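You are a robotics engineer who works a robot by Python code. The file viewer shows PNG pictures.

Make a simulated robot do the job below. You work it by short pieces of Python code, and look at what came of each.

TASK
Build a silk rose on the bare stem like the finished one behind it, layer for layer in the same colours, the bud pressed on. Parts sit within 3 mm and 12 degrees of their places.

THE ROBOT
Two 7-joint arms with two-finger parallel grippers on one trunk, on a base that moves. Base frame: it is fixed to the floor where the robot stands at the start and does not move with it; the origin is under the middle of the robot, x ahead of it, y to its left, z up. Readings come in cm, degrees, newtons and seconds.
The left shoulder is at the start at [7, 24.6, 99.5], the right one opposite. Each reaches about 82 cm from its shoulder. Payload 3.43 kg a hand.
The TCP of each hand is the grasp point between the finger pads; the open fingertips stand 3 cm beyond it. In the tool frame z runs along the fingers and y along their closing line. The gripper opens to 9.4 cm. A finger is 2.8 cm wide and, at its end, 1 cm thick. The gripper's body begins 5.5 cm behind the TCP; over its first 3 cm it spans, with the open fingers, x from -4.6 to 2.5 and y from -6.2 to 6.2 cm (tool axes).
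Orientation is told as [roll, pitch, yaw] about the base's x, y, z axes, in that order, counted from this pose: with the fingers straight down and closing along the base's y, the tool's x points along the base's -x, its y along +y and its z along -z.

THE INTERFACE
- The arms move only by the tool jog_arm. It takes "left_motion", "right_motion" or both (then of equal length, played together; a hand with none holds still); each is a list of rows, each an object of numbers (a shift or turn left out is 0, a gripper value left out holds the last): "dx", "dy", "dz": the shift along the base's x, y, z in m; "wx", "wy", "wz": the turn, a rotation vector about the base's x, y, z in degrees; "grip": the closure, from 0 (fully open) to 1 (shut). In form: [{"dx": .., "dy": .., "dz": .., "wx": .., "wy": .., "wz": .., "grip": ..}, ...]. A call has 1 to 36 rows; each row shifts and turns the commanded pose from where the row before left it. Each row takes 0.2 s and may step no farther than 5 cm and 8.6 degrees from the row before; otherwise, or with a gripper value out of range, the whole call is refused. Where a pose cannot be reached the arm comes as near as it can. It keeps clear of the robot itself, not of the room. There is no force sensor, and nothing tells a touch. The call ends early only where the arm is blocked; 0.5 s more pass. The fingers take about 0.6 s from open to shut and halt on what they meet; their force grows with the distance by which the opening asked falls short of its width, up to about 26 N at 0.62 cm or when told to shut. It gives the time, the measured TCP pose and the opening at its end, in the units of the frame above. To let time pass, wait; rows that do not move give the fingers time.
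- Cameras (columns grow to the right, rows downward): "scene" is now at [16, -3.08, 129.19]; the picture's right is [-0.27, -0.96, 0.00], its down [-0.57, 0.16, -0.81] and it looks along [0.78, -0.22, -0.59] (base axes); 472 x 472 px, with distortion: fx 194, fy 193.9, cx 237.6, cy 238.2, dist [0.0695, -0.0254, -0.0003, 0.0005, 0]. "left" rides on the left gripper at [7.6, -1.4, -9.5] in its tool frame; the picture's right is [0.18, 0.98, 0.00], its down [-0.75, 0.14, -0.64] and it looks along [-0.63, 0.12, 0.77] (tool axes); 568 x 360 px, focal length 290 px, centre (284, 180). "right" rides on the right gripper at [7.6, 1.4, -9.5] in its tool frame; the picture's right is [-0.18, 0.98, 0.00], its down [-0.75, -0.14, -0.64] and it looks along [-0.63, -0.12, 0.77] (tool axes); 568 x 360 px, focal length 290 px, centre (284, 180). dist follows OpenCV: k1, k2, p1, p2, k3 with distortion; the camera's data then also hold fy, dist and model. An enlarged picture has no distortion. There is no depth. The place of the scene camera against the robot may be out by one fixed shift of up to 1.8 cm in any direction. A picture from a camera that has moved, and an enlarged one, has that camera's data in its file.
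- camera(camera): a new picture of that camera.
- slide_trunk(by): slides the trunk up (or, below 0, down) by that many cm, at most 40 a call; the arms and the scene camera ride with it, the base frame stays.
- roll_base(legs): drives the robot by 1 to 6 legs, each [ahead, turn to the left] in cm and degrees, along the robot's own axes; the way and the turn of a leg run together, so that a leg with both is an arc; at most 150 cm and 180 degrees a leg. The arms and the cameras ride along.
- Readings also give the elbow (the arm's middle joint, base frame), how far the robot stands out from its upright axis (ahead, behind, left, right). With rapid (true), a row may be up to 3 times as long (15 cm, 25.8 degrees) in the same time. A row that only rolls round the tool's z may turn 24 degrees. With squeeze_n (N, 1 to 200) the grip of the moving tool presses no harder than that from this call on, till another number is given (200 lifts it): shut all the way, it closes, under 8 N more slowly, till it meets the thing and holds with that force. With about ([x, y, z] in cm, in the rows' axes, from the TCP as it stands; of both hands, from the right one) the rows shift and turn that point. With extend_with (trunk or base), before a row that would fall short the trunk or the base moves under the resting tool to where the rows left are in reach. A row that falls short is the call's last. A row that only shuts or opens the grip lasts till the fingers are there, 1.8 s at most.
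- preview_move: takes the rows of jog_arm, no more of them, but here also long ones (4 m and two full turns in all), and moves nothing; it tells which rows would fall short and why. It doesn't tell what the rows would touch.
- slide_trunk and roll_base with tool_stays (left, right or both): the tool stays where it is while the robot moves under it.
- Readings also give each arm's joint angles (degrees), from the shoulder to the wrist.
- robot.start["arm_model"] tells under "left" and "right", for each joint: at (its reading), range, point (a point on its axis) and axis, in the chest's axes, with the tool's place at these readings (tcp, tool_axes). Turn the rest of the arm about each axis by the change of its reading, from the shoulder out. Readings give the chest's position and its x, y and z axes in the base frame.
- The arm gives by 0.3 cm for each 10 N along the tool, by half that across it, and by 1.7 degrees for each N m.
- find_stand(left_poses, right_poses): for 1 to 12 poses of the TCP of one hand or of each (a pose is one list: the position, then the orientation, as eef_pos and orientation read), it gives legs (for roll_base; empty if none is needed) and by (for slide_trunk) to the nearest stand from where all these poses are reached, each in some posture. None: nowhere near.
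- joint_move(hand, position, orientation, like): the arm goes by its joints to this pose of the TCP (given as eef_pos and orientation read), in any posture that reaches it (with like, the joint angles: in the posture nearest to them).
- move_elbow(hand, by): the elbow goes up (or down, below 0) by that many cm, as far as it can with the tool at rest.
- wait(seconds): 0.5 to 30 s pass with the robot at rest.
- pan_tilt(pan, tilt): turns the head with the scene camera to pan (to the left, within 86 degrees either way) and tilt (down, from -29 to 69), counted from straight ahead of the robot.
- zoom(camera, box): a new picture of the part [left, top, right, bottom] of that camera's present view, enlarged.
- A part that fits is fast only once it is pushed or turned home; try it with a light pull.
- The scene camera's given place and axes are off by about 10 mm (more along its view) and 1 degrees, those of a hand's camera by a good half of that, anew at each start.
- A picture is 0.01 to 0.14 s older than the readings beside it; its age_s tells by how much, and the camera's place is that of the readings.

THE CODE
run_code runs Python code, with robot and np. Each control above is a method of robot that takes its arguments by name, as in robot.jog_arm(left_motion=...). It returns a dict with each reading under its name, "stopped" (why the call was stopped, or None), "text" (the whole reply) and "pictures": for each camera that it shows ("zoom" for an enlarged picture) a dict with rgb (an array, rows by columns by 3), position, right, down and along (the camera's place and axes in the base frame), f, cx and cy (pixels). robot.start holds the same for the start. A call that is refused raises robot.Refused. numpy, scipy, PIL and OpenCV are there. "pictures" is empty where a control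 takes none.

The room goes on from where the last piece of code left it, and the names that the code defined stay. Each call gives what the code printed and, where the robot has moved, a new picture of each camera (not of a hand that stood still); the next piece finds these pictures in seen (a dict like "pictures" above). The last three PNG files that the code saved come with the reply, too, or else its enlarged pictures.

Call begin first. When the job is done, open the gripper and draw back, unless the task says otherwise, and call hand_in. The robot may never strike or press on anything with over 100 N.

Request:
begin()

```text
The code runs in /workdir/runs/start0.
time: 0.0
left_eef_pos: [43.38, 16.23, 97.37]
left_orientation: [-0.1, 0.0, 0.0]
left_finger_gap: 9.39
left_joint angles: [169.6, 13.5, 22.7, 109.5, 4.6, -79.0, 50.4]
left_elbow: [14.69, 30.31, 126.82]
right_eef_pos: [39.19, -15.68, 100.68]
right_orientation: [0.0, 0.0, -0.1]
right_finger_gap: 9.42
right_joint angles: [169.6, 29.1, 35.7, 114.0, -3.2, -91.7, 70.3]
right_elbow: [14.07, -37.12, 124.74]
trunk travel left (down, up): [-57.5, 26.5]
robot x, y, heading: [-0.15, -0.06, -0.0]
stands out: [49.4, 27.2, 36.9, 44.7]
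chest position: [0.07, -0.05, 99.44]
chest axes: [[1.0, 0.0, -0.0001], [0.0, 1.0, 0.0], [0.0001, 0.0, 1.0]]
head pan, tilt: [-15.6, 36.2]
at 0 s; pictures: scene, right, left
```

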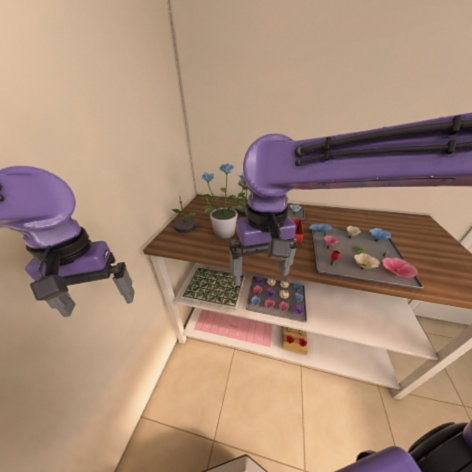

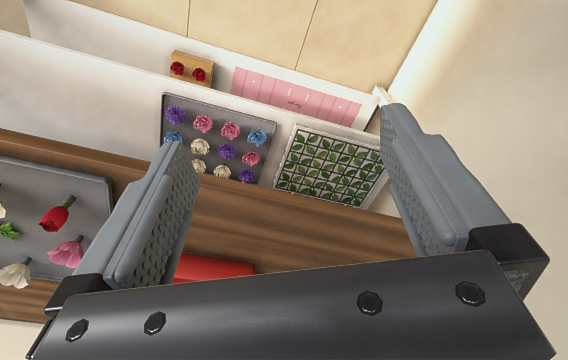

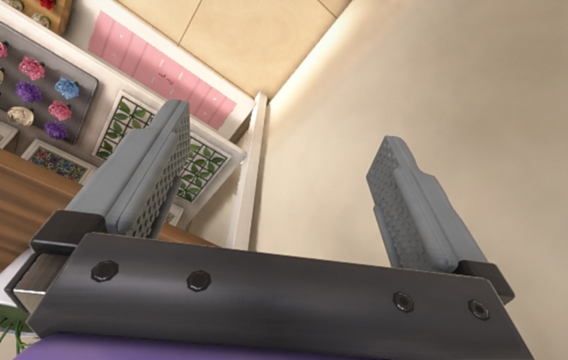

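```python
print(robot.start.keys())
print(robot.start["arm_model"])
r=robot.zoom(camera="scene", box=[290,190,440,310])
print({k:v for k,v in r['pictures']['zoom'].items() if k!='rgb'}, r['pictures']['zoom']['rgb'].shape)
r=robot.zoom(camera="scene", box=[150,150,300,270])
```

```text
dict_keys(['stopped', 'text', 'time', 'left_eef_pos', 'left_orientation', 'left_finger_gap', 'left_joint angles', 'left_elbow', 'right_eef_pos', 'right_orientation', 'right_finger_gap', 'right_joint angles', 'right_elbow', 'trunk travel left (down, up)', 'robot x, y, heading', 'stands out', 'chest position', 'chest axes', 'head pan, tilt', 'pictures', 'arm_model'])
{'left': {'at': [169.6, 13.5, 22.72, 109.5, 4.58, -79.04, 50.44], 'range': [[-66.0, 170.0], [-23.0, 147.0], [-147.0, 147.0], [2.0, 144.0], [-164.0, 164.0], [-164.0, 164.0], [-172.0, 172.0]], 'point': [[6.99, 17.71, 0.01], [6.99, 24.63, 0.01], [8.51, 26.66, 8.31], [14.81, 30.28, 27.47], [24.9, 25.94, 25.86], [43.37, 16.11, 16.94], [43.38, 16.11, 11.44]], 'axis': [[0.0, -1.0, 0.0], [-0.9836, 0.0, 0.1804], [-0.1754, -0.2335, -0.9564], [0.341, 0.8969, -0.2816], [-0.812, 0.4319, 0.3925], [-0.6678, -0.5516, 0.4999], [-0.0004, -0.0001, 1.0]], 'slides': [False, False, False, False, False, False, False], 'tcp': [43.38, 16.11, -2.06], 'tool_axes': [[-1.0, 0.0, -0.0004], [0.0, 1.0, 0.0001], [0.0004, 0.0001, -1.0]]}, 'right': {'at': [169.6, 29.14, 35.74, 113.98, -3.24, -91.72, 70.27], 'range': [[-66.0, 170.0], [-23.0, 147.0], [-147.0, 147.0], [2.0, 144.0], [-164.0, 164.0], [-164.0, 164.0], [-172.0, 172.0]], 'point': [[6.99, -17.71, 0.01], [6.99, -24.63, 0.01], [8.36, -28.86, 7.47], [14.07, -37.21, 25.28], [23.15, -30.81, 25.33], [39.35, -15.71, 20.16], [39.35, -15.71, 14.66]], 'axis': [[0.0, -1.0, 0.0], [0.9836, 0.0, -0.1804], [0.1576, -0.4869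, 0.8591], [-0.5032, 0.709, 0.4941], [0.7123, 0.664, -0.2274], [0.8152, -0.2924, -0.4999], [0.0004, 0.0, -1.0]], 'slides': [False, False, False, False, False, False, False], 'tcp': [39.35, -15.71, 1.16], 'tool_axes': [[-1.0, 0.0001, -0.0004], [0.0001, 1.0, 0.0], [0.0004, 0.0, -1.0]]}}
{'position': array([ 16.  ,  -3.08, 129.19]), 'right': array([-0.2696, -0.963 ,  0.    ]), 'down': array([-0.5691,  0.1593, -0.8067]), 'along': array([ 0.7768, -0.2175, -0.591 ]), 'f': 645.6, 'cx': -172.3, 'cy': 197.4, 'age_s': 0.033} (472, 472, 3)
at 0 s; pictures: 002_zoom.png, 003_zoom.png
```

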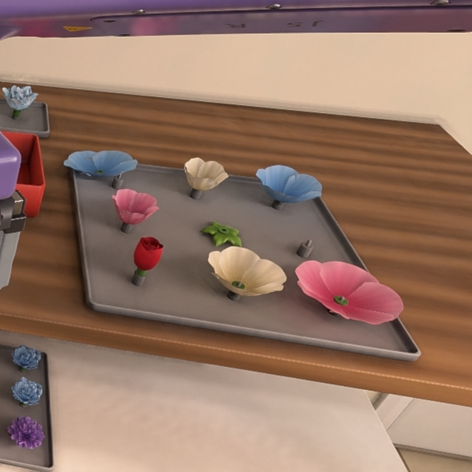

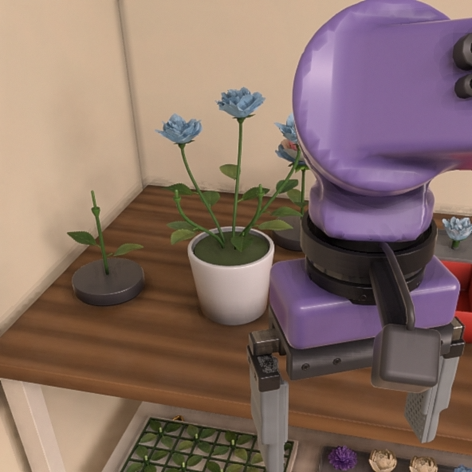

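```python
import cv2, pickle
from PIL import Image
from scipy.spatial.transform import Rotation as R
np.set_printoptions(precision=2, suppress=True)
def ray(p,u,v):
    if 'dist' in p and p.get('dist') is not None:
        K=np.array([[p['f'],0,p['cx']],[0,p.get('fy',p['f']),p['cy']],[0,0,1.]])
        x,y=cv2.undistortPoints(np.array([[[u,v]]],float),K,np.array(p['dist'],float))[0,0]
    else:
        x=(u-p['cx'])/p['f']; y=(v-p['cy'])/p['f']
    d=x*np.array(p['right'])+y*np.array(p['down'])+np.array(p['along'])
    return np.array(p['position'],float), d/np.linalg.norm(d)
def atz(p,u,v,z):
    o,d=ray(p,u,v); return o+d*(z-o[2])/d[2]
def tri(obs):
    A=np.zeros((3,3));b=np.zeros(3);L=[]
    for p,u,v in obs:
        o,d=ray(p,u,v);M=np.eye(3)-np.outer(d,d);A+=M;b+=M@o;L.append((M,o))
    X=np.linalg.solve(A,b)
    return X,np.array([np.linalg.norm(M@(X-o)) for M,o in L])
def proj(p,X):
    d=np.array(X,float)-p['position']
    z=d@p['along']
    return np.array([p['cx']+p['f']*(d@p['right'])/z,p['cy']+p['f']*(d@p['down'])/z])
S0=robot.start['pictures']
print({k:v for k,v in S0['scene'].items() if k!='rgb'})
print({k:v for k,v in S0['right'].items() if k!='rgb'})
print(tri([(S0['scene'],335.5,256),(S0['right'],53,217)]))
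print(tri([(S0['scene'],259,280),(S0['right'],257,137)]))
print(robot.preview_move(right_motion=[{'dx':-0.15,'dy':-0.35,'dz':0.0}])['text'])
```

```text
{'position': array([ 16.  ,  -3.08, 129.19]), 'right': array([-0.27, -0.96,  0.  ]), 'down': array([-0.57,  0.16, -0.81]), 'along': array([ 0.78, -0.22, -0.59]), 'f': 194.0, 'cx': 237.6, 'cy': 238.2, 'fy': 193.9, 'dist': array([ 0.07, -0.03, -0.  ,  0.  ,  0.  ]), 'model': 'radial', 'age_s': 0.033}
{'position': array([ 31.84, -14.4 , 110.06]), 'right': array([0.18, 0.98, 0.  ]), 'down': array([ 0.75, -0.14,  0.64]), 'along': array([ 0.63, -0.12, -0.77]), 'f': 289.5, 'cx': 284.0, 'cy': 180.0, 'age_s': 0.03}
(array([ 51.07, -44.03,  88.63]), array([0.8, 0.8]))
(array([ 38.65, -15.29, 100.15]), array([1.62, 1.62]))
right hand would fall short: row 1 (row 1: joint 1, 6 at its end (1 is at the shoulder); short by 18.0 cm and 0.0 degrees; another posture of the arm reaches the last pose; with extend_with the robot looks for a place from which the rows are in reach)
at 0 s; pictures: scene
```

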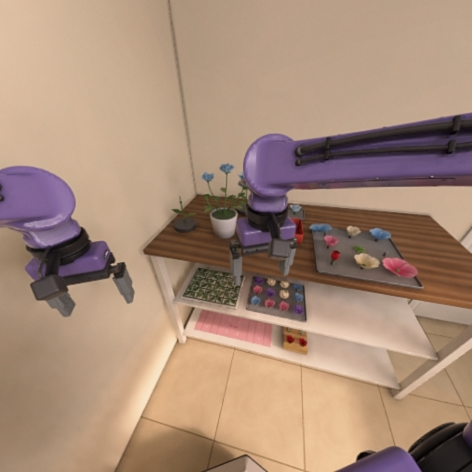

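```python
print(tri([(S0['scene'],316.5,273),(S0['right'],111,178)]))
r=robot.slide_trunk(by=18)
print(r['text'])
for m in [{'dx':0.0,'dy':-0.35,'dz':0.0},{'dx':0.05,'dy':-0.35,'dz':-0.05},{'dx':-0.05,'dy':-0.15,'dz':-0.12}]:
    print(robot.preview_move(right_motion=[m])['text'])
```

```text
(array([ 46.07, -33.64,  89.59]), array([0.51, 0.51]))
time: 3.0
left_eef_pos: [43.46, 16.17, 115.39]
left_orientation: [-0.1, 0.0, 0.0]
left_finger_gap: 9.39
left_joint angles: [169.5, 13.5, 22.8, 109.5, 4.4, -79.0, 50.5]
left_elbow: [15.3, 30.33, 144.85]
right_eef_pos: [39.48, -15.67, 118.67]
right_orientation: [0.0, 0.0, -0.1]
right_finger_gap: 9.42
right_joint angles: [169.6, 29.2, 35.8, 114.1, -3.3, -91.7, 70.4]
right_elbow: [14.04, -36.99, 142.77]
trunk travel left (down, up): [-75.5, 8.5]
robot x, y, heading: [-0.15, -0.06, -0.0]
stands out: [49.5, 27.2, 36.9, 44.8]
chest position: [-0.07, -0.05, 117.42]
chest axes: [[1.0, 0.0, -0.0001], [0.0, 1.0, 0.0], [0.0001, 0.0, 1.0]]
head pan, tilt: [-15.6, 36.2]
every row is in reach
every row is in reach
every row is in reach
at 3 s; pictures: scene, right, left
```

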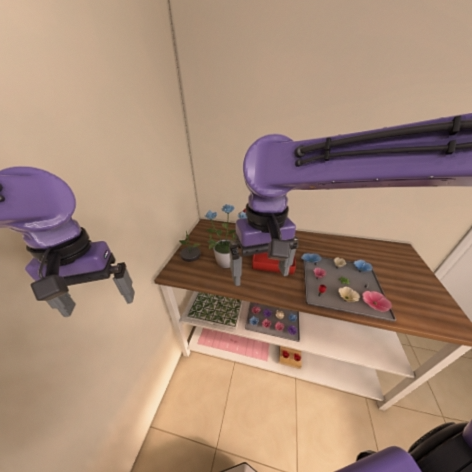

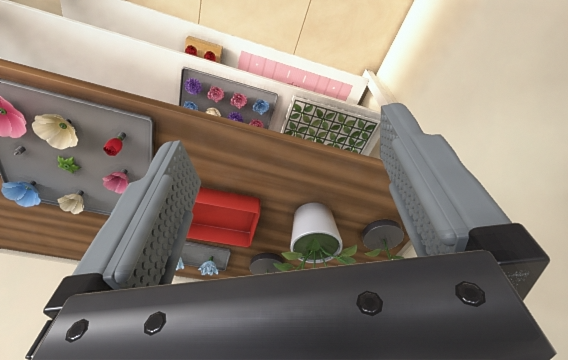

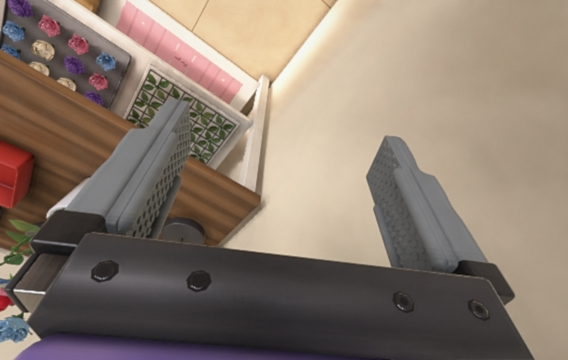

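```python
S1=dict(seen)
print(tri([(S0['scene'],335.5,256),(S0['right'],53,217),(S1['scene'],322.5,289.5),(S1['right'],113,147)]))
print(tri([(S0['scene'],316.5,273),(S0['right'],111,178),(S1['scene'],306.5,304),(S1['right'],152,118)]))
def pose(hand='right',r=None):
    r=r or last
    return np.array(r[hand+'_eef_pos']),np.array(r[hand+'_orientation'])
def rows(d,w=(0,0,0),step=4.0,astep=7.5,grip=None,n=None):
    d=np.array(d,float);w=np.array(w,float)
    if n is None: n=max(1,int(np.ceil(max(np.linalg.norm(d)/step,np.linalg.norm(w)/astep))))
    out=[]
    for i in range(n):
        q=dict(dx=d[0]/n/100,dy=d[1]/n/100,dz=d[2]/n/100,wx=w[0]/n,wy=w[1]/n,wz=w[2]/n)
        if grip is not None:q['grip']=grip
        out.append({k:float(v) for k,v in q.items()})
    return out
last=robot.jog_arm(right_motion=rows([-4,-40,0]))
print(last['text'])
r=robot.zoom(camera="scene", box=[170,180,310,320])
```

```text
(array([ 54.71, -48.86,  84.95]), array([0.79, 1.21, 0.97, 0.73]))
(array([ 52.45, -41.28,  81.3 ]), array([0.86, 1.11, 1.09, 1.04]))
time: 5.2
left_eef_pos: [43.46, 16.22, 115.41]
left_orientation: [-0.1, 0.0, 0.0]
left_finger_gap: 9.39
left_joint angles: [169.5, 13.6, 22.8, 109.5, 4.5, -79.1, 50.5]
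left_elbow: [15.3, 30.33, 144.85]
right_eef_pos: [37.06, -42.25, 118.54]
right_orientation: [0.1, 0.0, -0.1]
right_finger_gap: 9.42
right_joint angles: [170.6, 85.8, 41.8, 111.6, 1.3, -163.6, 101.8]
right_elbow: [9.85, -53.37, 121.19]
right hand out of reach, approached as far as the arm can: row 8 (row 8: joint 1, 6 at its end (1 is at the shoulder); short by 2.6 cm and 0.0 degrees)
right joints allow a turn about the tool's z of: [70.0, -270.0]
trunk travel left (down, up): [-75.5, 8.5]
robot x, y, heading: [-0.15, -0.06, -0.0]
stands out: [49.5, 27.2, 37.0, 59.8]
chest position: [-0.06, 0.0, 117.38]
chest axes: [[1.0, 0.0, -0.0001], [0.0, 1.0, -0.0005], [0.0001, 0.0005, 1.0]]
head pan, tilt: [-15.6, 36.2]
at 5 s; pictures: scene, right, 012_zoom.png
```

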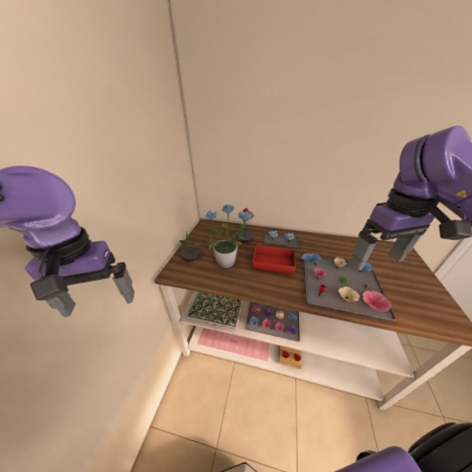

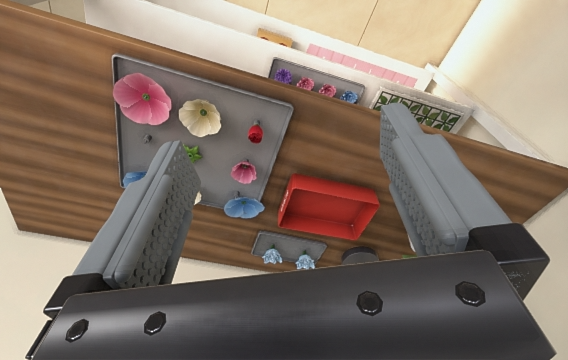

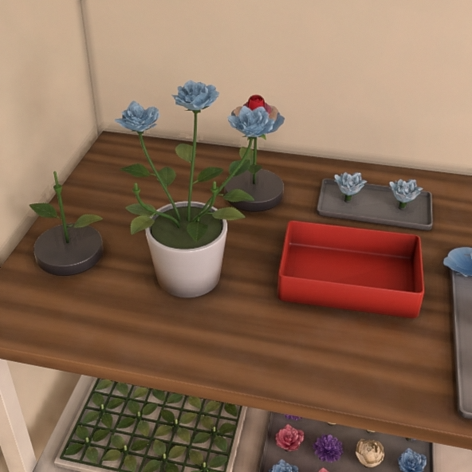

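```python
S2=dict(seen)
print(tri([(S0['scene'],335.5,256),(S0['right'],53,217),(S1['scene'],322.5,289.5),(S1['right'],113,147),(S2['right'],255,134)]))
print(tri([(S0['scene'],316.5,273),(S1['scene'],306.5,304),(S1['right'],152,118),(S2['right'],294,105)]))
print(tri([(S1['right'],152,118),(S2['right'],294,105)]))
for nm,uv in dict(tabFL=(155,281),tabBL=(198,219),tabBR=(411,243),stem=(190,253),fin=(245,238),pot=(226,261)).items():
    print(nm,atz(S2['scene'],*uv,78))
r=robot.zoom(camera="scene", box=[220,195,270,245])
r=robot.zoom(camera="scene", box=[165,220,215,270])
```

```text
(array([ 55.65, -50.45,  83.31]), array([1.18, 0.94, 1.19, 0.61, 0.86]))
(array([ 53.64, -42.81,  79.3 ]), array([1.09, 1.13, 1.08, 1.14]))
(array([ 52.58, -43.28,  79.36]), array([0.1, 0.1]))
tabFL [85.1  16.97 78.  ]
tabBL [136.07  -8.07  78.  ]
tabBR [  76.25 -121.22   78.  ]
stem [100.76   0.14  78.  ]
fin [105.92 -32.85  78.  ]
pot [ 89.24 -17.28  78.  ]
at 5 s; pictures: 014_zoom.png, 015_zoom.png
```

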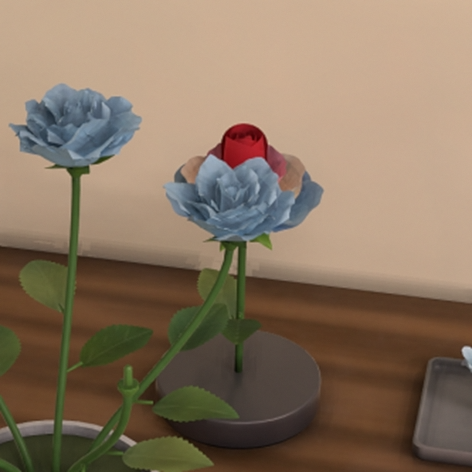

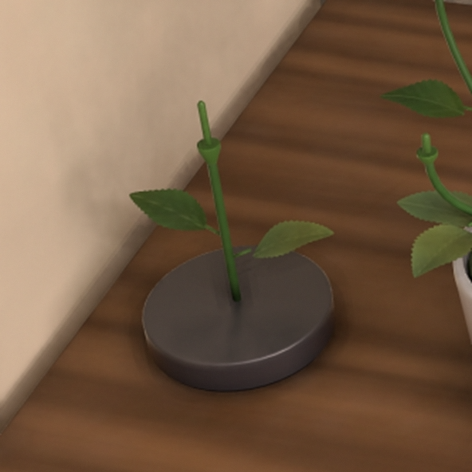

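```python
def save(p,name,scale=1):
    im=Image.fromarray(p['rgb'] if isinstance(p,dict) else p)
    if scale!=1: im=im.resize((int(im.width*scale),int(im.height*scale)),Image.LANCZOS)
    im.save(name)
P={}
for nm,(pan,tilt) in dict(down=(0,69),left=(60,50),right=(-65,45)).items():
    r=robot.pan_tilt(pan=pan,tilt=tilt)
    if 'scene' not in r['pictures']: r=robot.camera(camera='scene')
    P[nm]=r['pictures']['scene']; save(P[nm],nm+'.png',1.5)
```

```text
at 11 s; pictures: scene, down.png, left.png, right.png
```

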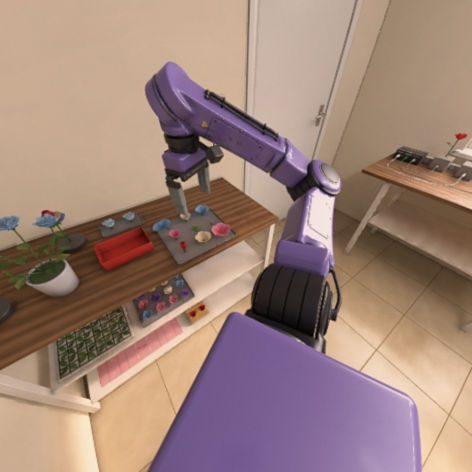

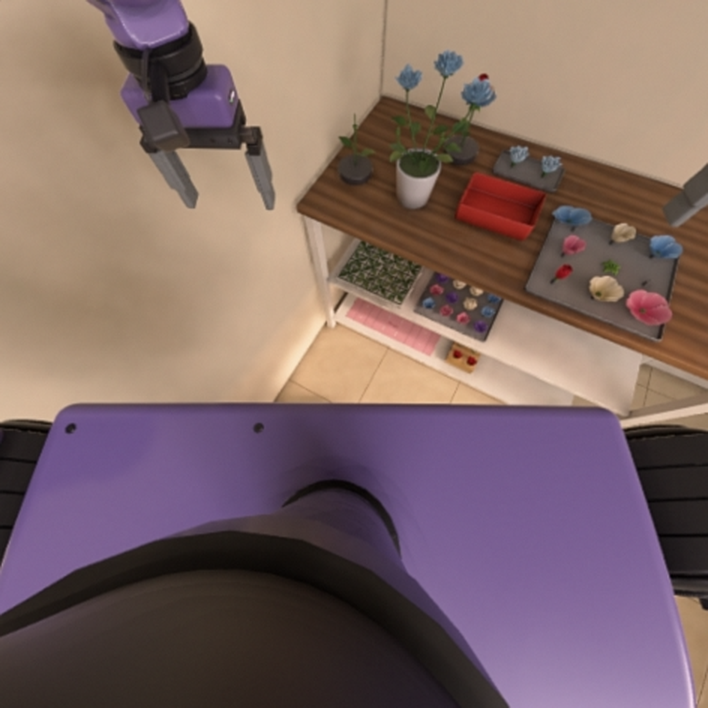

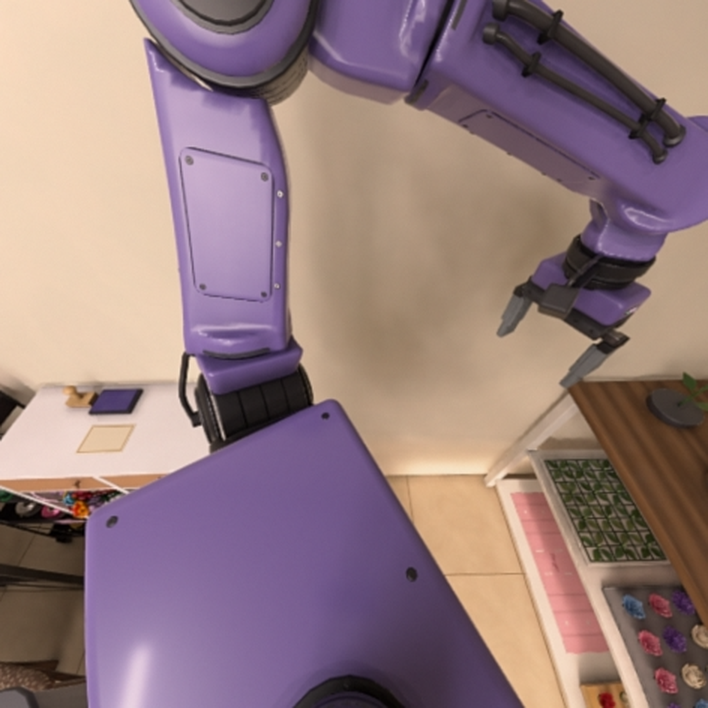

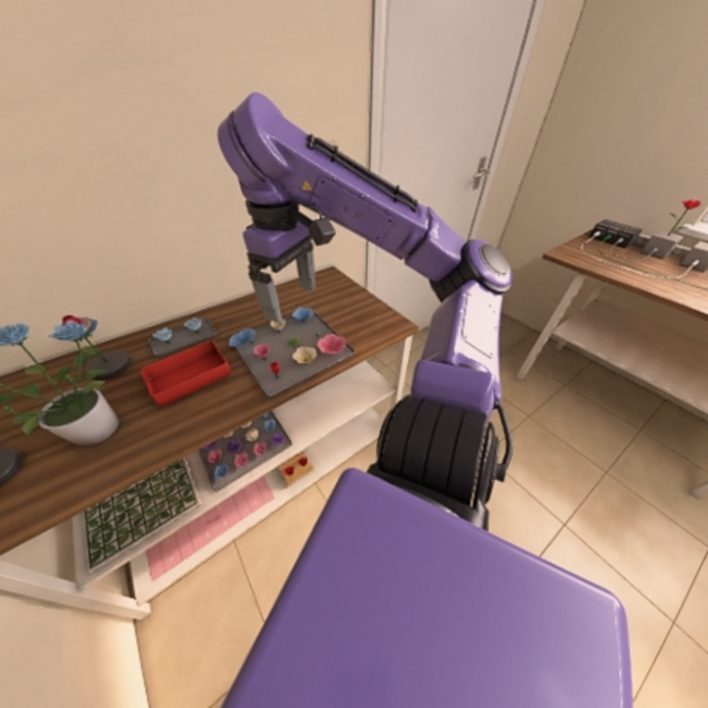

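```python
print('FL',tri([(S0['scene'],143,251),(S2['scene'],155,281),(P['down'],298/1.5,208/1.5),(P['left'],569/1.5,388/1.5),(S1['left'],261,198)]))
print('foot',atz(P['down'],331/1.5,324/1.5,0),atz(P['left'],488/1.5,483/1.5,0))
print('wall',atz(P['left'],390/1.5,474/1.5,0),atz(P['left'],485/1.5,474/1.5,0),atz(P['down'],275/1.5,400/1.5,0),atz(S2['scene'],120,470,0),atz(S2['scene'],180,356,0))
for z in (76,78,80):
    print(z,atz(S2['scene'],155,281,z),atz(S2['scene'],470,346,z),atz(S2['scene'],198,219,z),atz(P['right'],418/1.5,327/1.5,z),atz(P['right'],332/1.5,267/1.5,z))
print('stem',tri([(S0['scene'],184.5,221),(S2['scene'],190,251.5),(S1['right'],384,238)]))
```

```text
FL (array([83.52, 17.6 , 77.51]), array([1.47, 1.66, 0.78, 1.92, 1.88]))
foot [86.5  13.75  0.  ] [85.6  16.21  0.  ]
wall [48.04 42.04 -0.  ] [87.48 19.81  0.  ] [44.46 39.98  0.  ] [43.36 47.89  0.  ] [87.22 18.42  0.  ]
76 [87.1  17.54 76.  ] [ 27.62 -89.2   76.  ] [139.55  -8.22  76.  ] [ 24.77 -96.75  76.  ] [  75.83 -123.44   76.  ]
78 [85.1  16.97 78.  ] [ 27.29 -86.78  78.  ] [136.07  -8.07  78.  ] [ 24.33 -94.24  78.  ] [  73.92 -120.16   78.  ]
80 [83.1  16.39 80.  ] [ 26.97 -84.36  80.  ] [132.6   -7.93  80.  ] [ 23.88 -91.73  80.  ] [  72.01 -116.88   80.  ]
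stem (array([92.64, -0.49, 84.28]), array([0.58, 1.02, 1.59]))
at 11 s; pictures: none, as the robot has not moved
```

```python
last=robot.jog_arm(right_motion=rows([4,20,0]))
last=robot.roll_base(legs=[[0,-28.7],[28,0]])
print(last['text'])
last=robot.pan_tilt(pan=0,tilt=45)
```

```text
time: 16.4
left_eef_pos: [70.17, -20.58, 115.29]
left_orientation: [0.0, 0.0, -29.1]
left_finger_gap: 9.39
left_joint angles: [169.7, 13.6, 22.7, 109.4, 4.7, -79.4, 50.5]
left_elbow: [52.12, 5.79, 145.02]
right_eef_pos: [49.63, -52.98, 118.52]
right_orientation: [0.0, 0.1, -28.9]
right_finger_gap: 9.42
right_joint angles: [145.3, 55.0, 61.9, 112.7, -15.1, -119.4, 92.6]
right_elbow: [18.05, -63.51, 132.21]
trunk travel left (down, up): [-75.3, 8.7]
robot x, y, heading: [24.34, -13.41, -29.2]
stands out: [49.6, 27.2, 36.9, 54.4]
chest position: [24.45, -13.57, 117.29]
chest axes: [[0.8748, -0.4844, -0.0016], [0.4844, 0.8748, 0.0001], [0.0014, -0.0009, 1.0]]
head pan, tilt: [-64.9, 45.0]
at 18 s; pictures: scene, right, left
```

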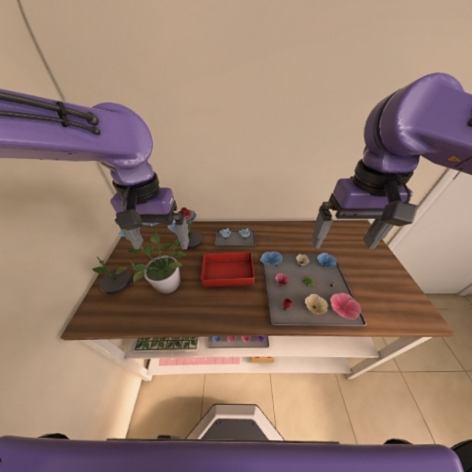

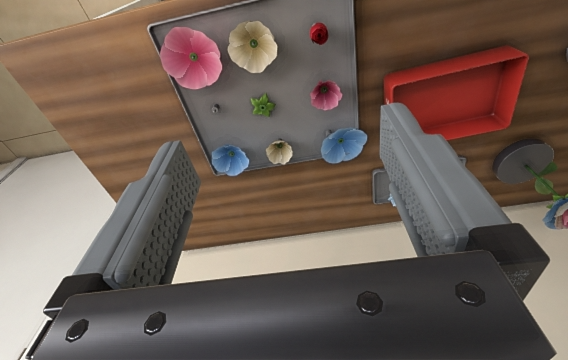

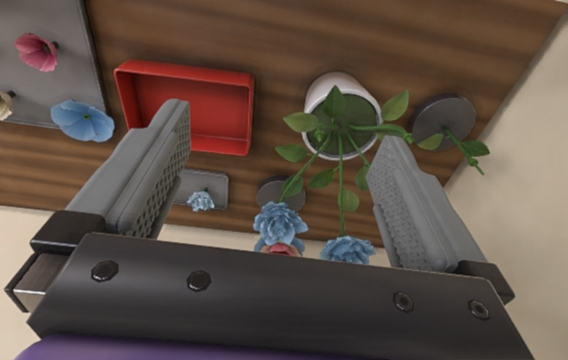

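```python
S3=dict(seen)
r=robot.zoom(camera="right", box=[150,10,380,185]); Z1=r['pictures']['zoom']
r=robot.zoom(camera="scene", box=[255,235,370,335]); Z2=r['pictures']['zoom']
r=robot.zoom(camera="scene", box=[85,190,215,320]); Z3=r['pictures']['zoom']
```

```text
at 18 s; pictures: 027_zoom.png, 028_zoom.png, 029_zoom.png
```

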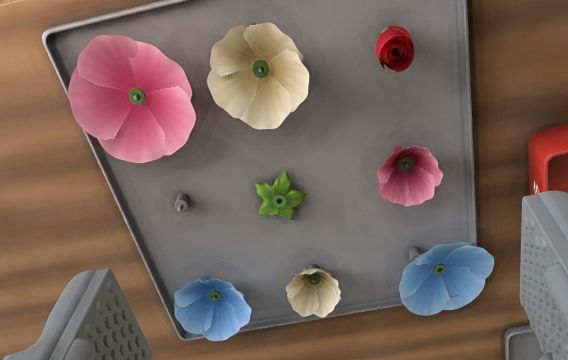

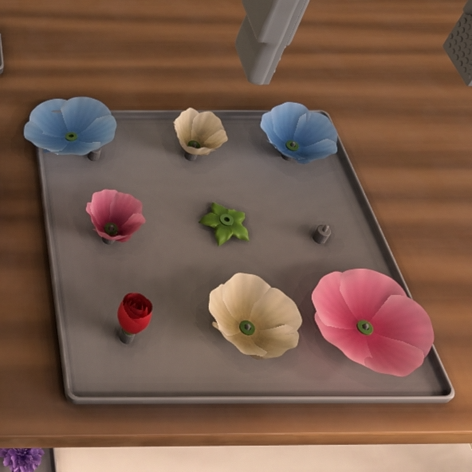

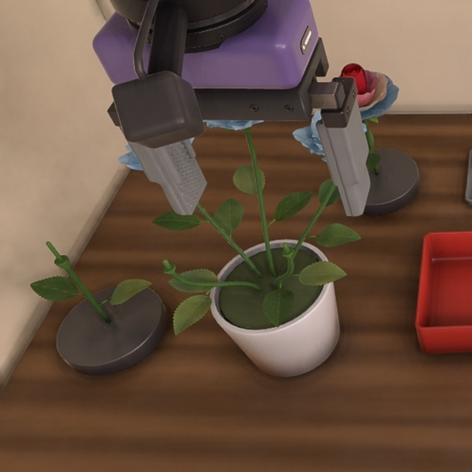

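```python
TH=np.radians(-28.7)
RT=np.array([[np.cos(TH),-np.sin(TH),0],[np.sin(TH),np.cos(TH),0],[0,0,1]])
def toT(p): return RT.T@np.array(p,float)
def frT(p): return RT@np.array(p,float)
pts=dict(Lpink=((137,96),(365,327)),Mcream=((260,69),(247,328)),bud=((396,49),(137,304)),Spink=((405,164),(111,229)),calyx=((279,201),(227,218)),peg=((179,206),(323,229)),Mblue=((214,295),(292,146)),Scream=((314,279),(194,145)),Lblue=((440,269),(71,136)))
for k,(a,b) in pts.items():
    X,e=tri([(Z1,*a),(Z2,*b)]); print(k,toT(X),e, toT(atz(Z1,*a,81)))
print(toT(last['right_eef_pos']),toT(last['left_eef_pos']))
print('stem tip',toT(tri([(Z3,49,243),(S3['left'],482,173)])[0]),'base',toT(tri([(Z3,108,320),(S3['left'],446,129)])[0]))
```

```text
Lpink [ 73.16 -36.78  81.84] [1. 1.] [ 72.73 -37.86  81.  ]
Mcream [ 73.54 -27.54  80.57] [1.05 1.05] [ 72.64 -28.17  81.  ]
bud [ 73.26 -17.63  84.81] [1.23 1.23] [ 73.19 -18.12  81.  ]
Spink [ 83.54 -17.79  79.46] [0.96 0.96] [ 81.94 -18.36  81.  ]
calyx [ 84.99 -29.11  79.02] [0.99 0.99] [ 83.17 -29.27  81.  ]
peg [ 83.39 -37.58  79.74] [1.08 1.08] [ 82.   -37.82  81.  ]
Mblue [ 94.37 -38.46  77.85] [0.88 0.88] [ 91.46 -37.69  81.  ]
Scream [ 93.97 -27.97  78.55] [0.85 0.85] [ 91.49 -27.91  81.  ]
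Lblue [ 95.49 -15.6   78.13] [0.85 0.85] [ 92.62 -16.21  81.  ]
[ 68.82 -22.68 118.56] [ 71.26  15.72 115.37]
stem tip [ 77.7  36.9 103.3] base [77.97 37.41 93.3 ]
at 18 s; pictures: none, as the robot has not moved
```

```python
R0=np.diag([-1.,1,-1])
def rotof(o): return R.from_euler('xyz',o,degrees=True).as_matrix()@R0
def eulof(M): return R.from_matrix(M@R0.T).as_euler('xyz',degrees=True)
def Rz(a): return R.from_euler('z',a,degrees=True).as_matrix()
def Ry(a): return R.from_euler('y',a,degrees=True).as_matrix()
def Rx(a): return R.from_euler('x',a,degrees=True).as_matrix()
def ori(yaw=0,pitch=0,roll=0):
    # in table frame; pitch>0 leans the fingers forward (away from the robot)
    return RT@Rz(yaw)@Ry(-pitch)@Rx(roll)@R0
def cur(hand='right'):
    return np.array(last[hand+'_eef_pos'],float),rotof(last[hand+'_orientation'])
def plan(pT,M=None,hand='right',step=4.0,astep=7.5,frm=None):
    p,C=frm or cur(hand)
    if M is None: M=C
    w=R.from_matrix(M@C.T).as_rotvec(degrees=True)
    return rows(frT(pT)-p,w,step,astep)
def brief(hand='right'):
    p,C=cur(hand)
    print(hand,'T',toT(p),'rpy',R.from_matrix(RT.T@C@R0.T).as_euler('xyz',degrees=True),'gap',last[hand+'_finger_gap'],'q',np.array(last[hand+'_joint angles']),'elb',toT(last[hand+'_elbow']),'t',last['time'],'stop',last['stopped'])
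def go(pT,M=None,hand='right',step=4.0,astep=7.5,check=True,quiet=False,**kw):
    global last
    rr=plan(pT,M,hand,step,astep)
    for i in range(0,len(rr),36):
        if check:
            t=robot.preview_move(**{hand+'_motion':rr[i:i+36]})['text']
            if 'every row is in reach' not in t:
                print('NOT MOVED:',t); raise RuntimeError('reach')
        last=robot.jog_arm(**{hand+'_motion':rr[i:i+36]},**kw)
        if last['stopped'] or 'short' in last['text'] or 'block' in last['text']:
            print(last['text']); raise RuntimeError('stopped')
    if not quiet: brief(hand)
def cam(c='right'):
    p=robot.camera(camera=c)['pictures'][c]
    if c!='scene': p['tcp'],p['R']=cur(c)
    return p
def zoom(box,c='right'):
    p=robot.zoom(camera=c,box=[float(b) for b in box])['pictures']['zoom']
    if c!='scene': p['tcp'],p['R']=cur(c)
    return p
def zoomat(pT,half=60,c='right',p=None):
    p=p or cam(c)
    u,v=proj(p,frT(pT))
    W,H=(568,360) if c!='scene' else (472,472)
    hw=half*W/H
    u=np.clip(u,hw,W-hw);v=np.clip(v,half,H-half)
    return zoom([u-hw,v-half,u+hw,v+half],c)
go([86,-18,98],ori())
A1=cam()
A1z=zoomat([92.6,-16.2,81],50)
```

```text
right T [ 85.91 -17.86  98.03] rpy [ 0.   0.1 -0.2] gap 9.42 q [107.8  31.8  63.3  80.2 -44.7 -91.2  69.7] elb [ 59.76 -38.14 124.11] t 20.2 stop None
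at 20 s; pictures: scene, right, 034_zoom.png
```

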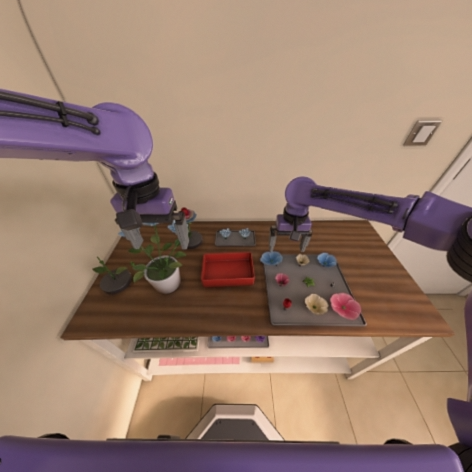

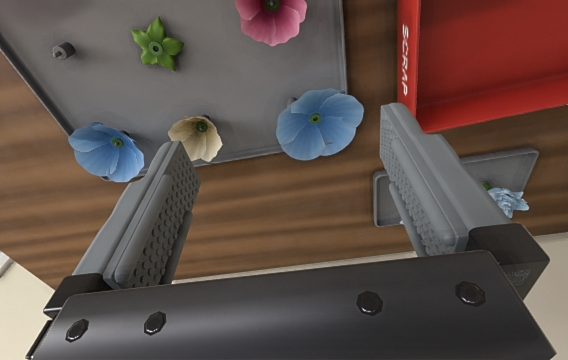

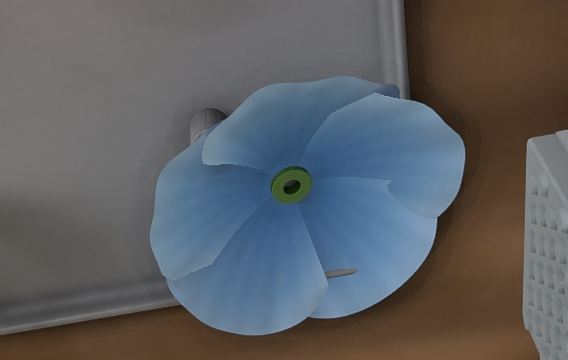

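```python
go([72,-26,98],ori(pitch=15))
A2=cam()
A2a=zoomat([92.6,-16.2,81],45,p=A2)
A2b=zoomat([83,-32,81],55,p=A2)
A2c=zoomat([82,-18,81],45,p=A2)
```

```text
right T [ 72.09 -26.16  97.91] rpy [ -0.1 -14.9   0.4] gap 9.42 q [119.6  71.   56.2 129.1 -74.6 -84.8  82.3] elb [ 45.65 -51.45 122.04] t 21.8 stop None
at 22 s; pictures: scene, right, 039_zoom.png, 040_zoom.png, 041_zoom.png
```

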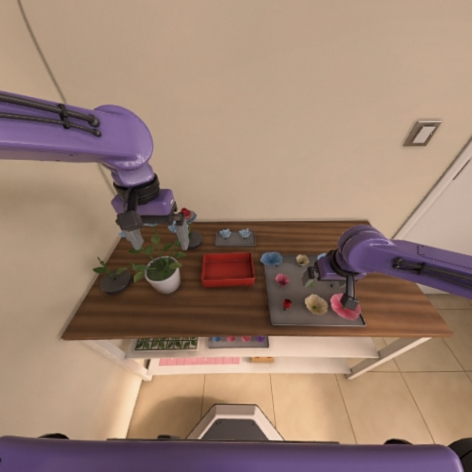

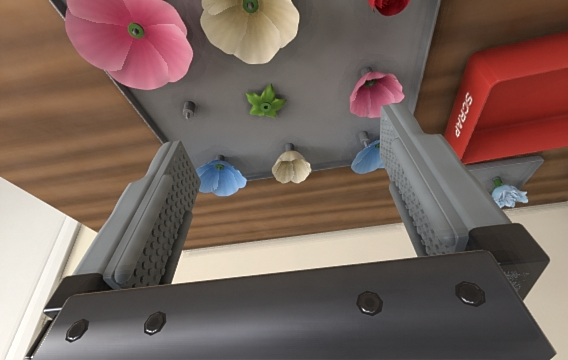

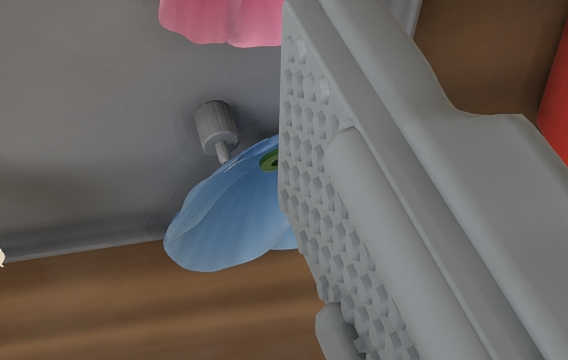

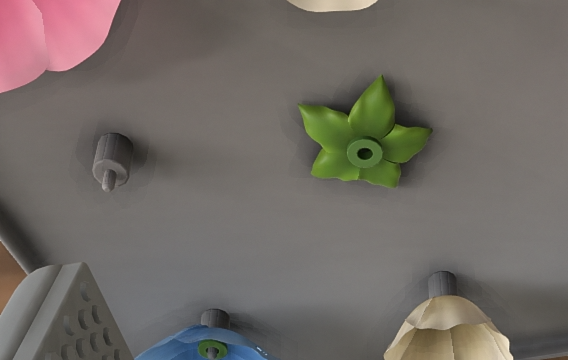

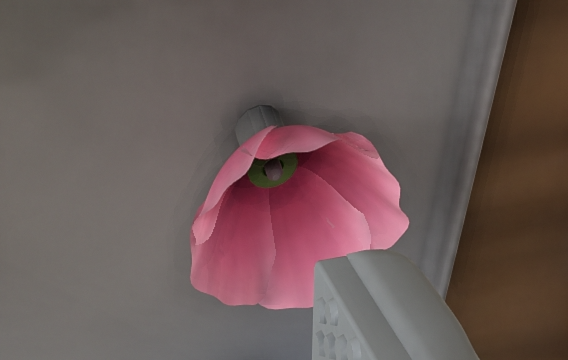

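```python
print('fin base',toT(atz(S3['right'],527,163,80)), toT(atz(S3['left'],282,192,80)),toT(atz(S3['scene'],190,239,80)))
print('fin bud',tri([(S3['scene'],185,211),(S2['scene'],245.5,209),(S3['right'],567,214)]), toT(tri([(S3['scene'],185,211),(S2['scene'],245.5,209),(S3['right'],567,214)])[0]))
print('stem base', toT(atz(S3['left'],446,129,80)),toT(atz(Z3,108,320,80)),toT(atz(S1['right'],384,238,80)))
go([76,-20,108],ori(yaw=20,pitch=15))
go([86,-8,108],ori(yaw=50,pitch=25))
A3=cam()
```

```text
fin base [105.97  21.35  80.  ] [103.99  21.22  80.  ] [108.24  21.91  80.  ]
fin bud (array([106.33, -33.41,  94.82]), array([0.64, 2.22, 2.74])) [109.31  21.76  94.82]
stem base [83.98 47.05 80.  ] [86.84 47.08 80.  ] [83.87 46.12 80.  ]
right T [ 75.98 -19.9  108.15] rpy [  0.5 -15.1  19.6] gap 9.42 q [126.3  56.8  65.6 116.9 -52.2 -89.7  63.3] elb [ 49.94 -47.64 126.87] t 23.2 stop None
right T [ 85.93  -8.11 108.05] rpy [ -0.6 -24.9  50.2] gap 9.42 q [108.8  35.9  78.3  91.8 -55.8 -75.9  25.5] elb [ 58.25 -39.25 125.1 ] t 24.8 stop None
at 25 s; pictures: scene, right
```

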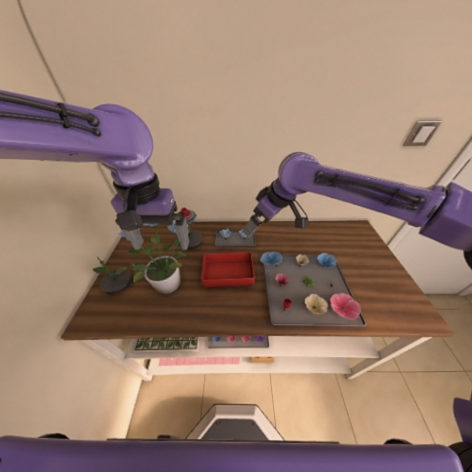

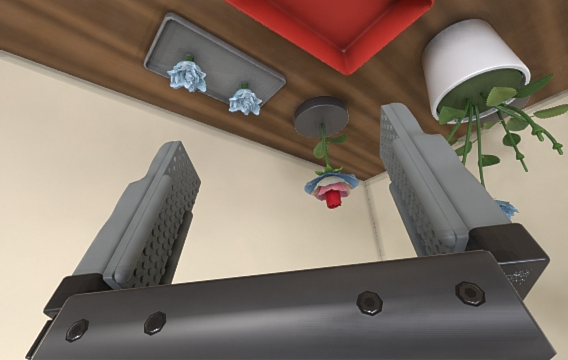

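```python
def up(p,name,scale=1.5):
    im=Image.fromarray(p['rgb']).rotate(180)
    im=im.resize((int(im.width*scale),int(im.height*scale)),Image.LANCZOS); im.save(name)
A3z=zoom([270,150,396,230]); up(A3z,'a.png')
X,e=tri([(A3,334,204),(S3['right'],567,214),(S3['scene'],185,211)]);print(toT(X),e)
X,e=tri([(A3,323,122),(S3['right'],527,163),(S3['left'],282,192)]);print(toT(X),e)
go([96,2,102],ori(yaw=60,pitch=25))
A4=cam()
A4z=zoomat([105.5,21.5,96],55,p=A4); up(A4z,'b.png')
```

```text
[105.93  19.96  96.4 ] [0.95 2.31 1.52]
[105.67  21.39  79.64] [0.54 0.47 1.01]
right T [ 95.87   2.11 101.99] rpy [  0.5 -25.3  59.9] gap 9.42 q [ 95.1   2.1  82.3  40.4 -48.3 -78.   -2.7] elb [ 63.7  -23.08 119.16] t 26.2 stop None
at 26 s; pictures: scene, right, a.png, b.png
```

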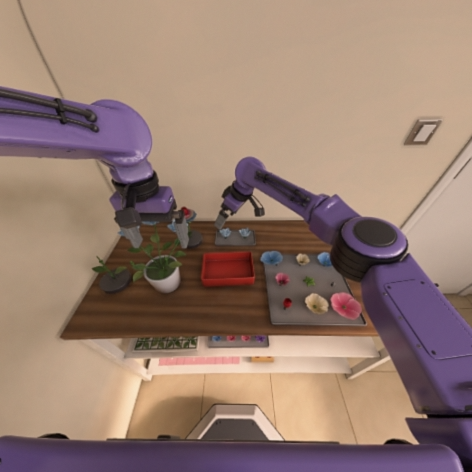

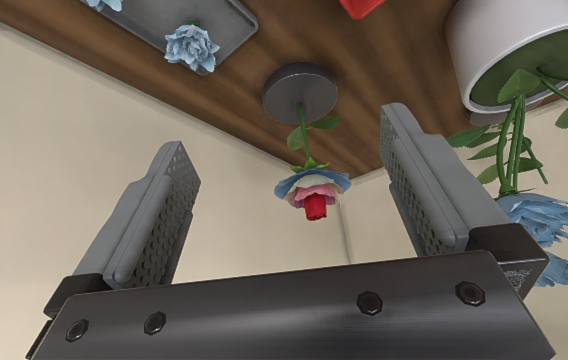

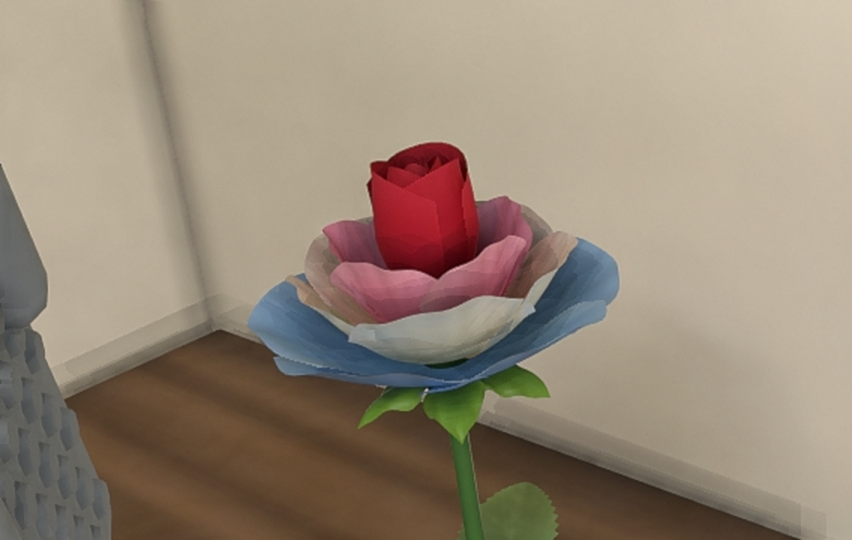

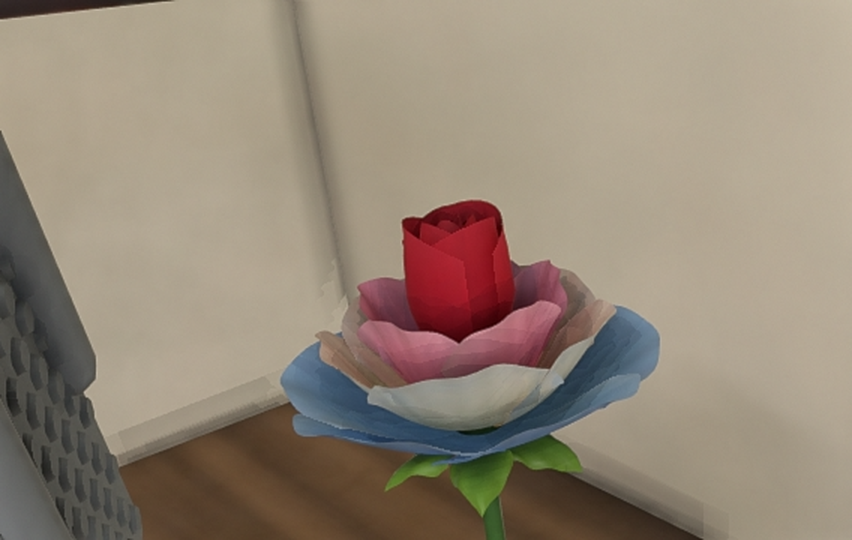

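```python
go([93,0,110],ori(yaw=60,pitch=5))
A5=cam()
A5z=zoomat([105.5,21.,94],50,p=A5); up(A5z,'a.png')
go([76,-22,110],ori(yaw=0,pitch=0))
brief('left')
go([68,32,115],ori(),hand='left')
B1=cam('left')
```

```text
NOT MOVED: right hand would fall short: row 3 (row 3: the arm is stretched; short by 0.9 cm and 2.0 degrees; the last pose is in reach with the trunk moved by 5.0 cm; with extend_with the robot looks for a place from which the rows are in reach)
Traceback (most recent call last):
  File "code15", line 1, in <module>
    go([93,0,110],ori(yaw=60,pitch=5))
    ~~^^^^^^^^^^^^^^^^^^^^^^^^^^^^^^^^
  File "code11", line 27, in go
    print('NOT MOVED:',t); raise RuntimeError('reach')
                           ^^^^^^^^^^^^^^^^^^^^^^^^^^^
RuntimeError: reach
at 26 s; pictures: scene
```

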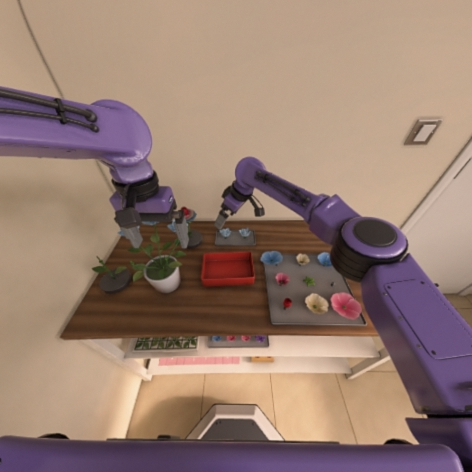

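```python
go([76,-22,110],ori(yaw=0,pitch=0))
brief('left')
B0=cam('left')
go([68,32,115],ori(),hand='left')
B1=cam('left')
```

```text
right T [ 76.24 -22.14 109.66] rpy [ 0.  -0.1  0.1] gap 9.42 q [ 131.1   48.3   58.6  104.2  -32.4 -102.8   79.2] elb [ 51.55 -45.01 130.01] t 28.6 stop None
left T [ 71.32  15.77 115.43] rpy [ 0.  -0.1 -0.4] gap 9.39 q [169.7  13.6  22.7 109.5   4.6 -79.2  50.5] elb [ 42.56  30.45 144.92] t 28.6 stop None
time: 30.3
left_eef_pos: [74.91, -5.42, 115.04]
left_orientation: [-0.3, -0.3, -28.7]
left_finger_gap: 9.39
left_joint angles: [170.2, 62.9, 29.0, 117.2, -21.6, -112.2, 74.2]
left_elbow: [58.94, 24.53, 130.86]
right_eef_pos: [56.26, -55.99, 109.69]
right_orientation: [-0.1, 0.0, -28.6]
right_finger_gap: 9.42
right_joint angles: [131.2, 48.1, 58.6, 104.0, -32.1, -103.1, 79.2]
right_elbow: [23.7, -63.9, 129.94]
left joints allow a turn about the tool's z of: [270.0, -90.0]
trunk travel left (down, up): [-75.3, 8.7]
robot x, y, heading: [24.34, -13.41, -29.2]
stands out: [54.0, 27.2, 57.7, 52.3]
chest position: [24.42, -13.48, 117.32]
chest axes: [[0.8748, -0.4844, -0.0002], [0.4844, 0.8748, -0.0002], [0.0002, 0.0, 1.0]]
head pan, tilt: [0.0, 45.0]
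stopped in row 5 (left hand): the arm was blocked; the commanded pose is now the measured one
Traceback (most recent call last):
  File "code16", line 4, in <module>
    go([68,32,115],ori(),hand='left')
    ~~^^^^^^^^^^^^^^^^^^^^^^^^^^^^^^^
  File "code11", line 30, in go
    print(last['text']); raise RuntimeError('stopped')
                         ^^^^^^^^^^^^^^^^^^^^^^^^^^^^^
RuntimeError: stopped
at 30 s; pictures: scene, right, left
```

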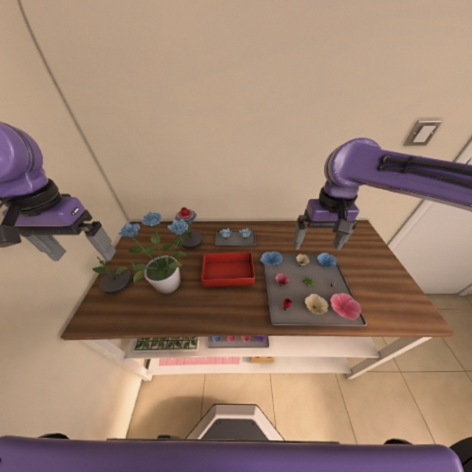

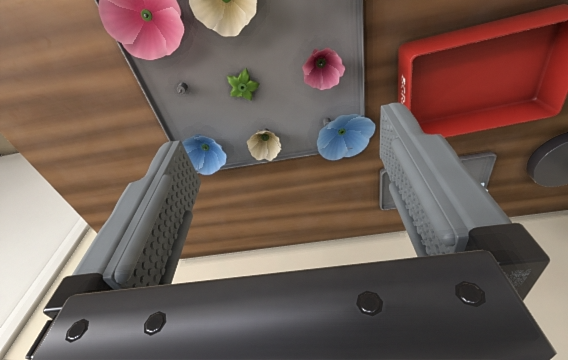

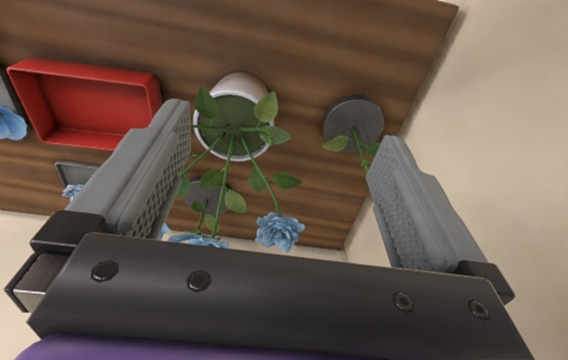

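```python
B1=cam('left')
go([69,24,115],ori(),hand='left',step=2.5)
print(last['stands out'])
B2=cam('left')
go([71,16,115],ori(),hand='left',step=2.5)
print(last['stands out'])
```

```text
left T [ 68.83  23.97 114.95] rpy [ 0.1 -0.1  0.2] gap 9.39 q [ 155.2   55.7   45.8  117.4  -21.1 -108.    82.6] elb [ 44.57  47.27 132.91] t 31.6 stop None
[54.0, 27.2, 55.2, 52.3]
left T [ 71.04  15.95 115.1 ] rpy [ 0.  -0.1  0.2] gap 9.39 q [148.   40.2  52.1 110.3 -19.2 -99.4  83.7] elb [ 48.93  41.19 136.71] t 33.0 stop None
[54.0, 27.2, 49.3, 52.3]
at 33 s; pictures: scene, left
```

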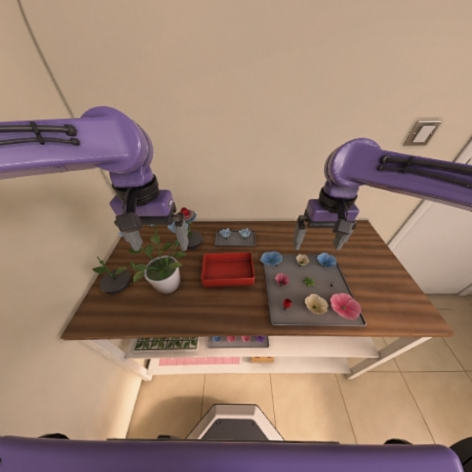

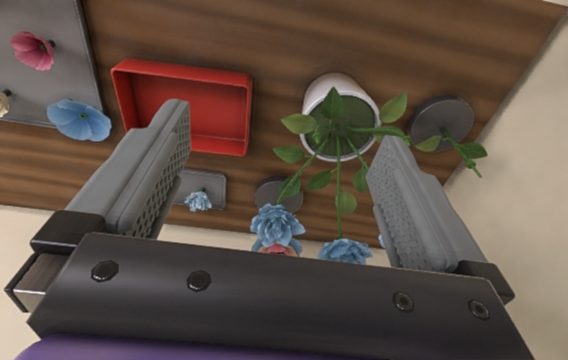

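```python
B3=cam('left')
def crop(p,box,name,s=4,grid=20):
    from PIL import ImageDraw
    l,t,r_,b=box
    im=Image.fromarray(p['rgb']).crop(box).resize((int((r_-l)*s),int((b-t)*s)),Image.BICUBIC)
    d=ImageDraw.Draw(im)
    if grid:
        for x in range((l//grid+1)*grid,r_,grid):
            d.line([((x-l+.5)*s,0),((x-l+.5)*s,8)],fill='yellow'); d.text(((x-l)*s-8,9),str(x),fill='yellow')
        for y in range((t//grid+1)*grid,b,grid):
            d.line([(0,(y-t+.5)*s),(8,(y-t+.5)*s)],fill='yellow'); d.text((10,(y-t)*s-4),str(y),fill='yellow')
    im.save(name)
crop(B3,(250,70,500,270),'a.png')
crop(B2,(200,70,450,270),'b.png')
C1=zoom([85,190,215,320],'scene'); crop(C1,(0,0,472,472),'c.png',2,40)
```

```text
at 33 s; pictures: a.png, b.png, c.png
```

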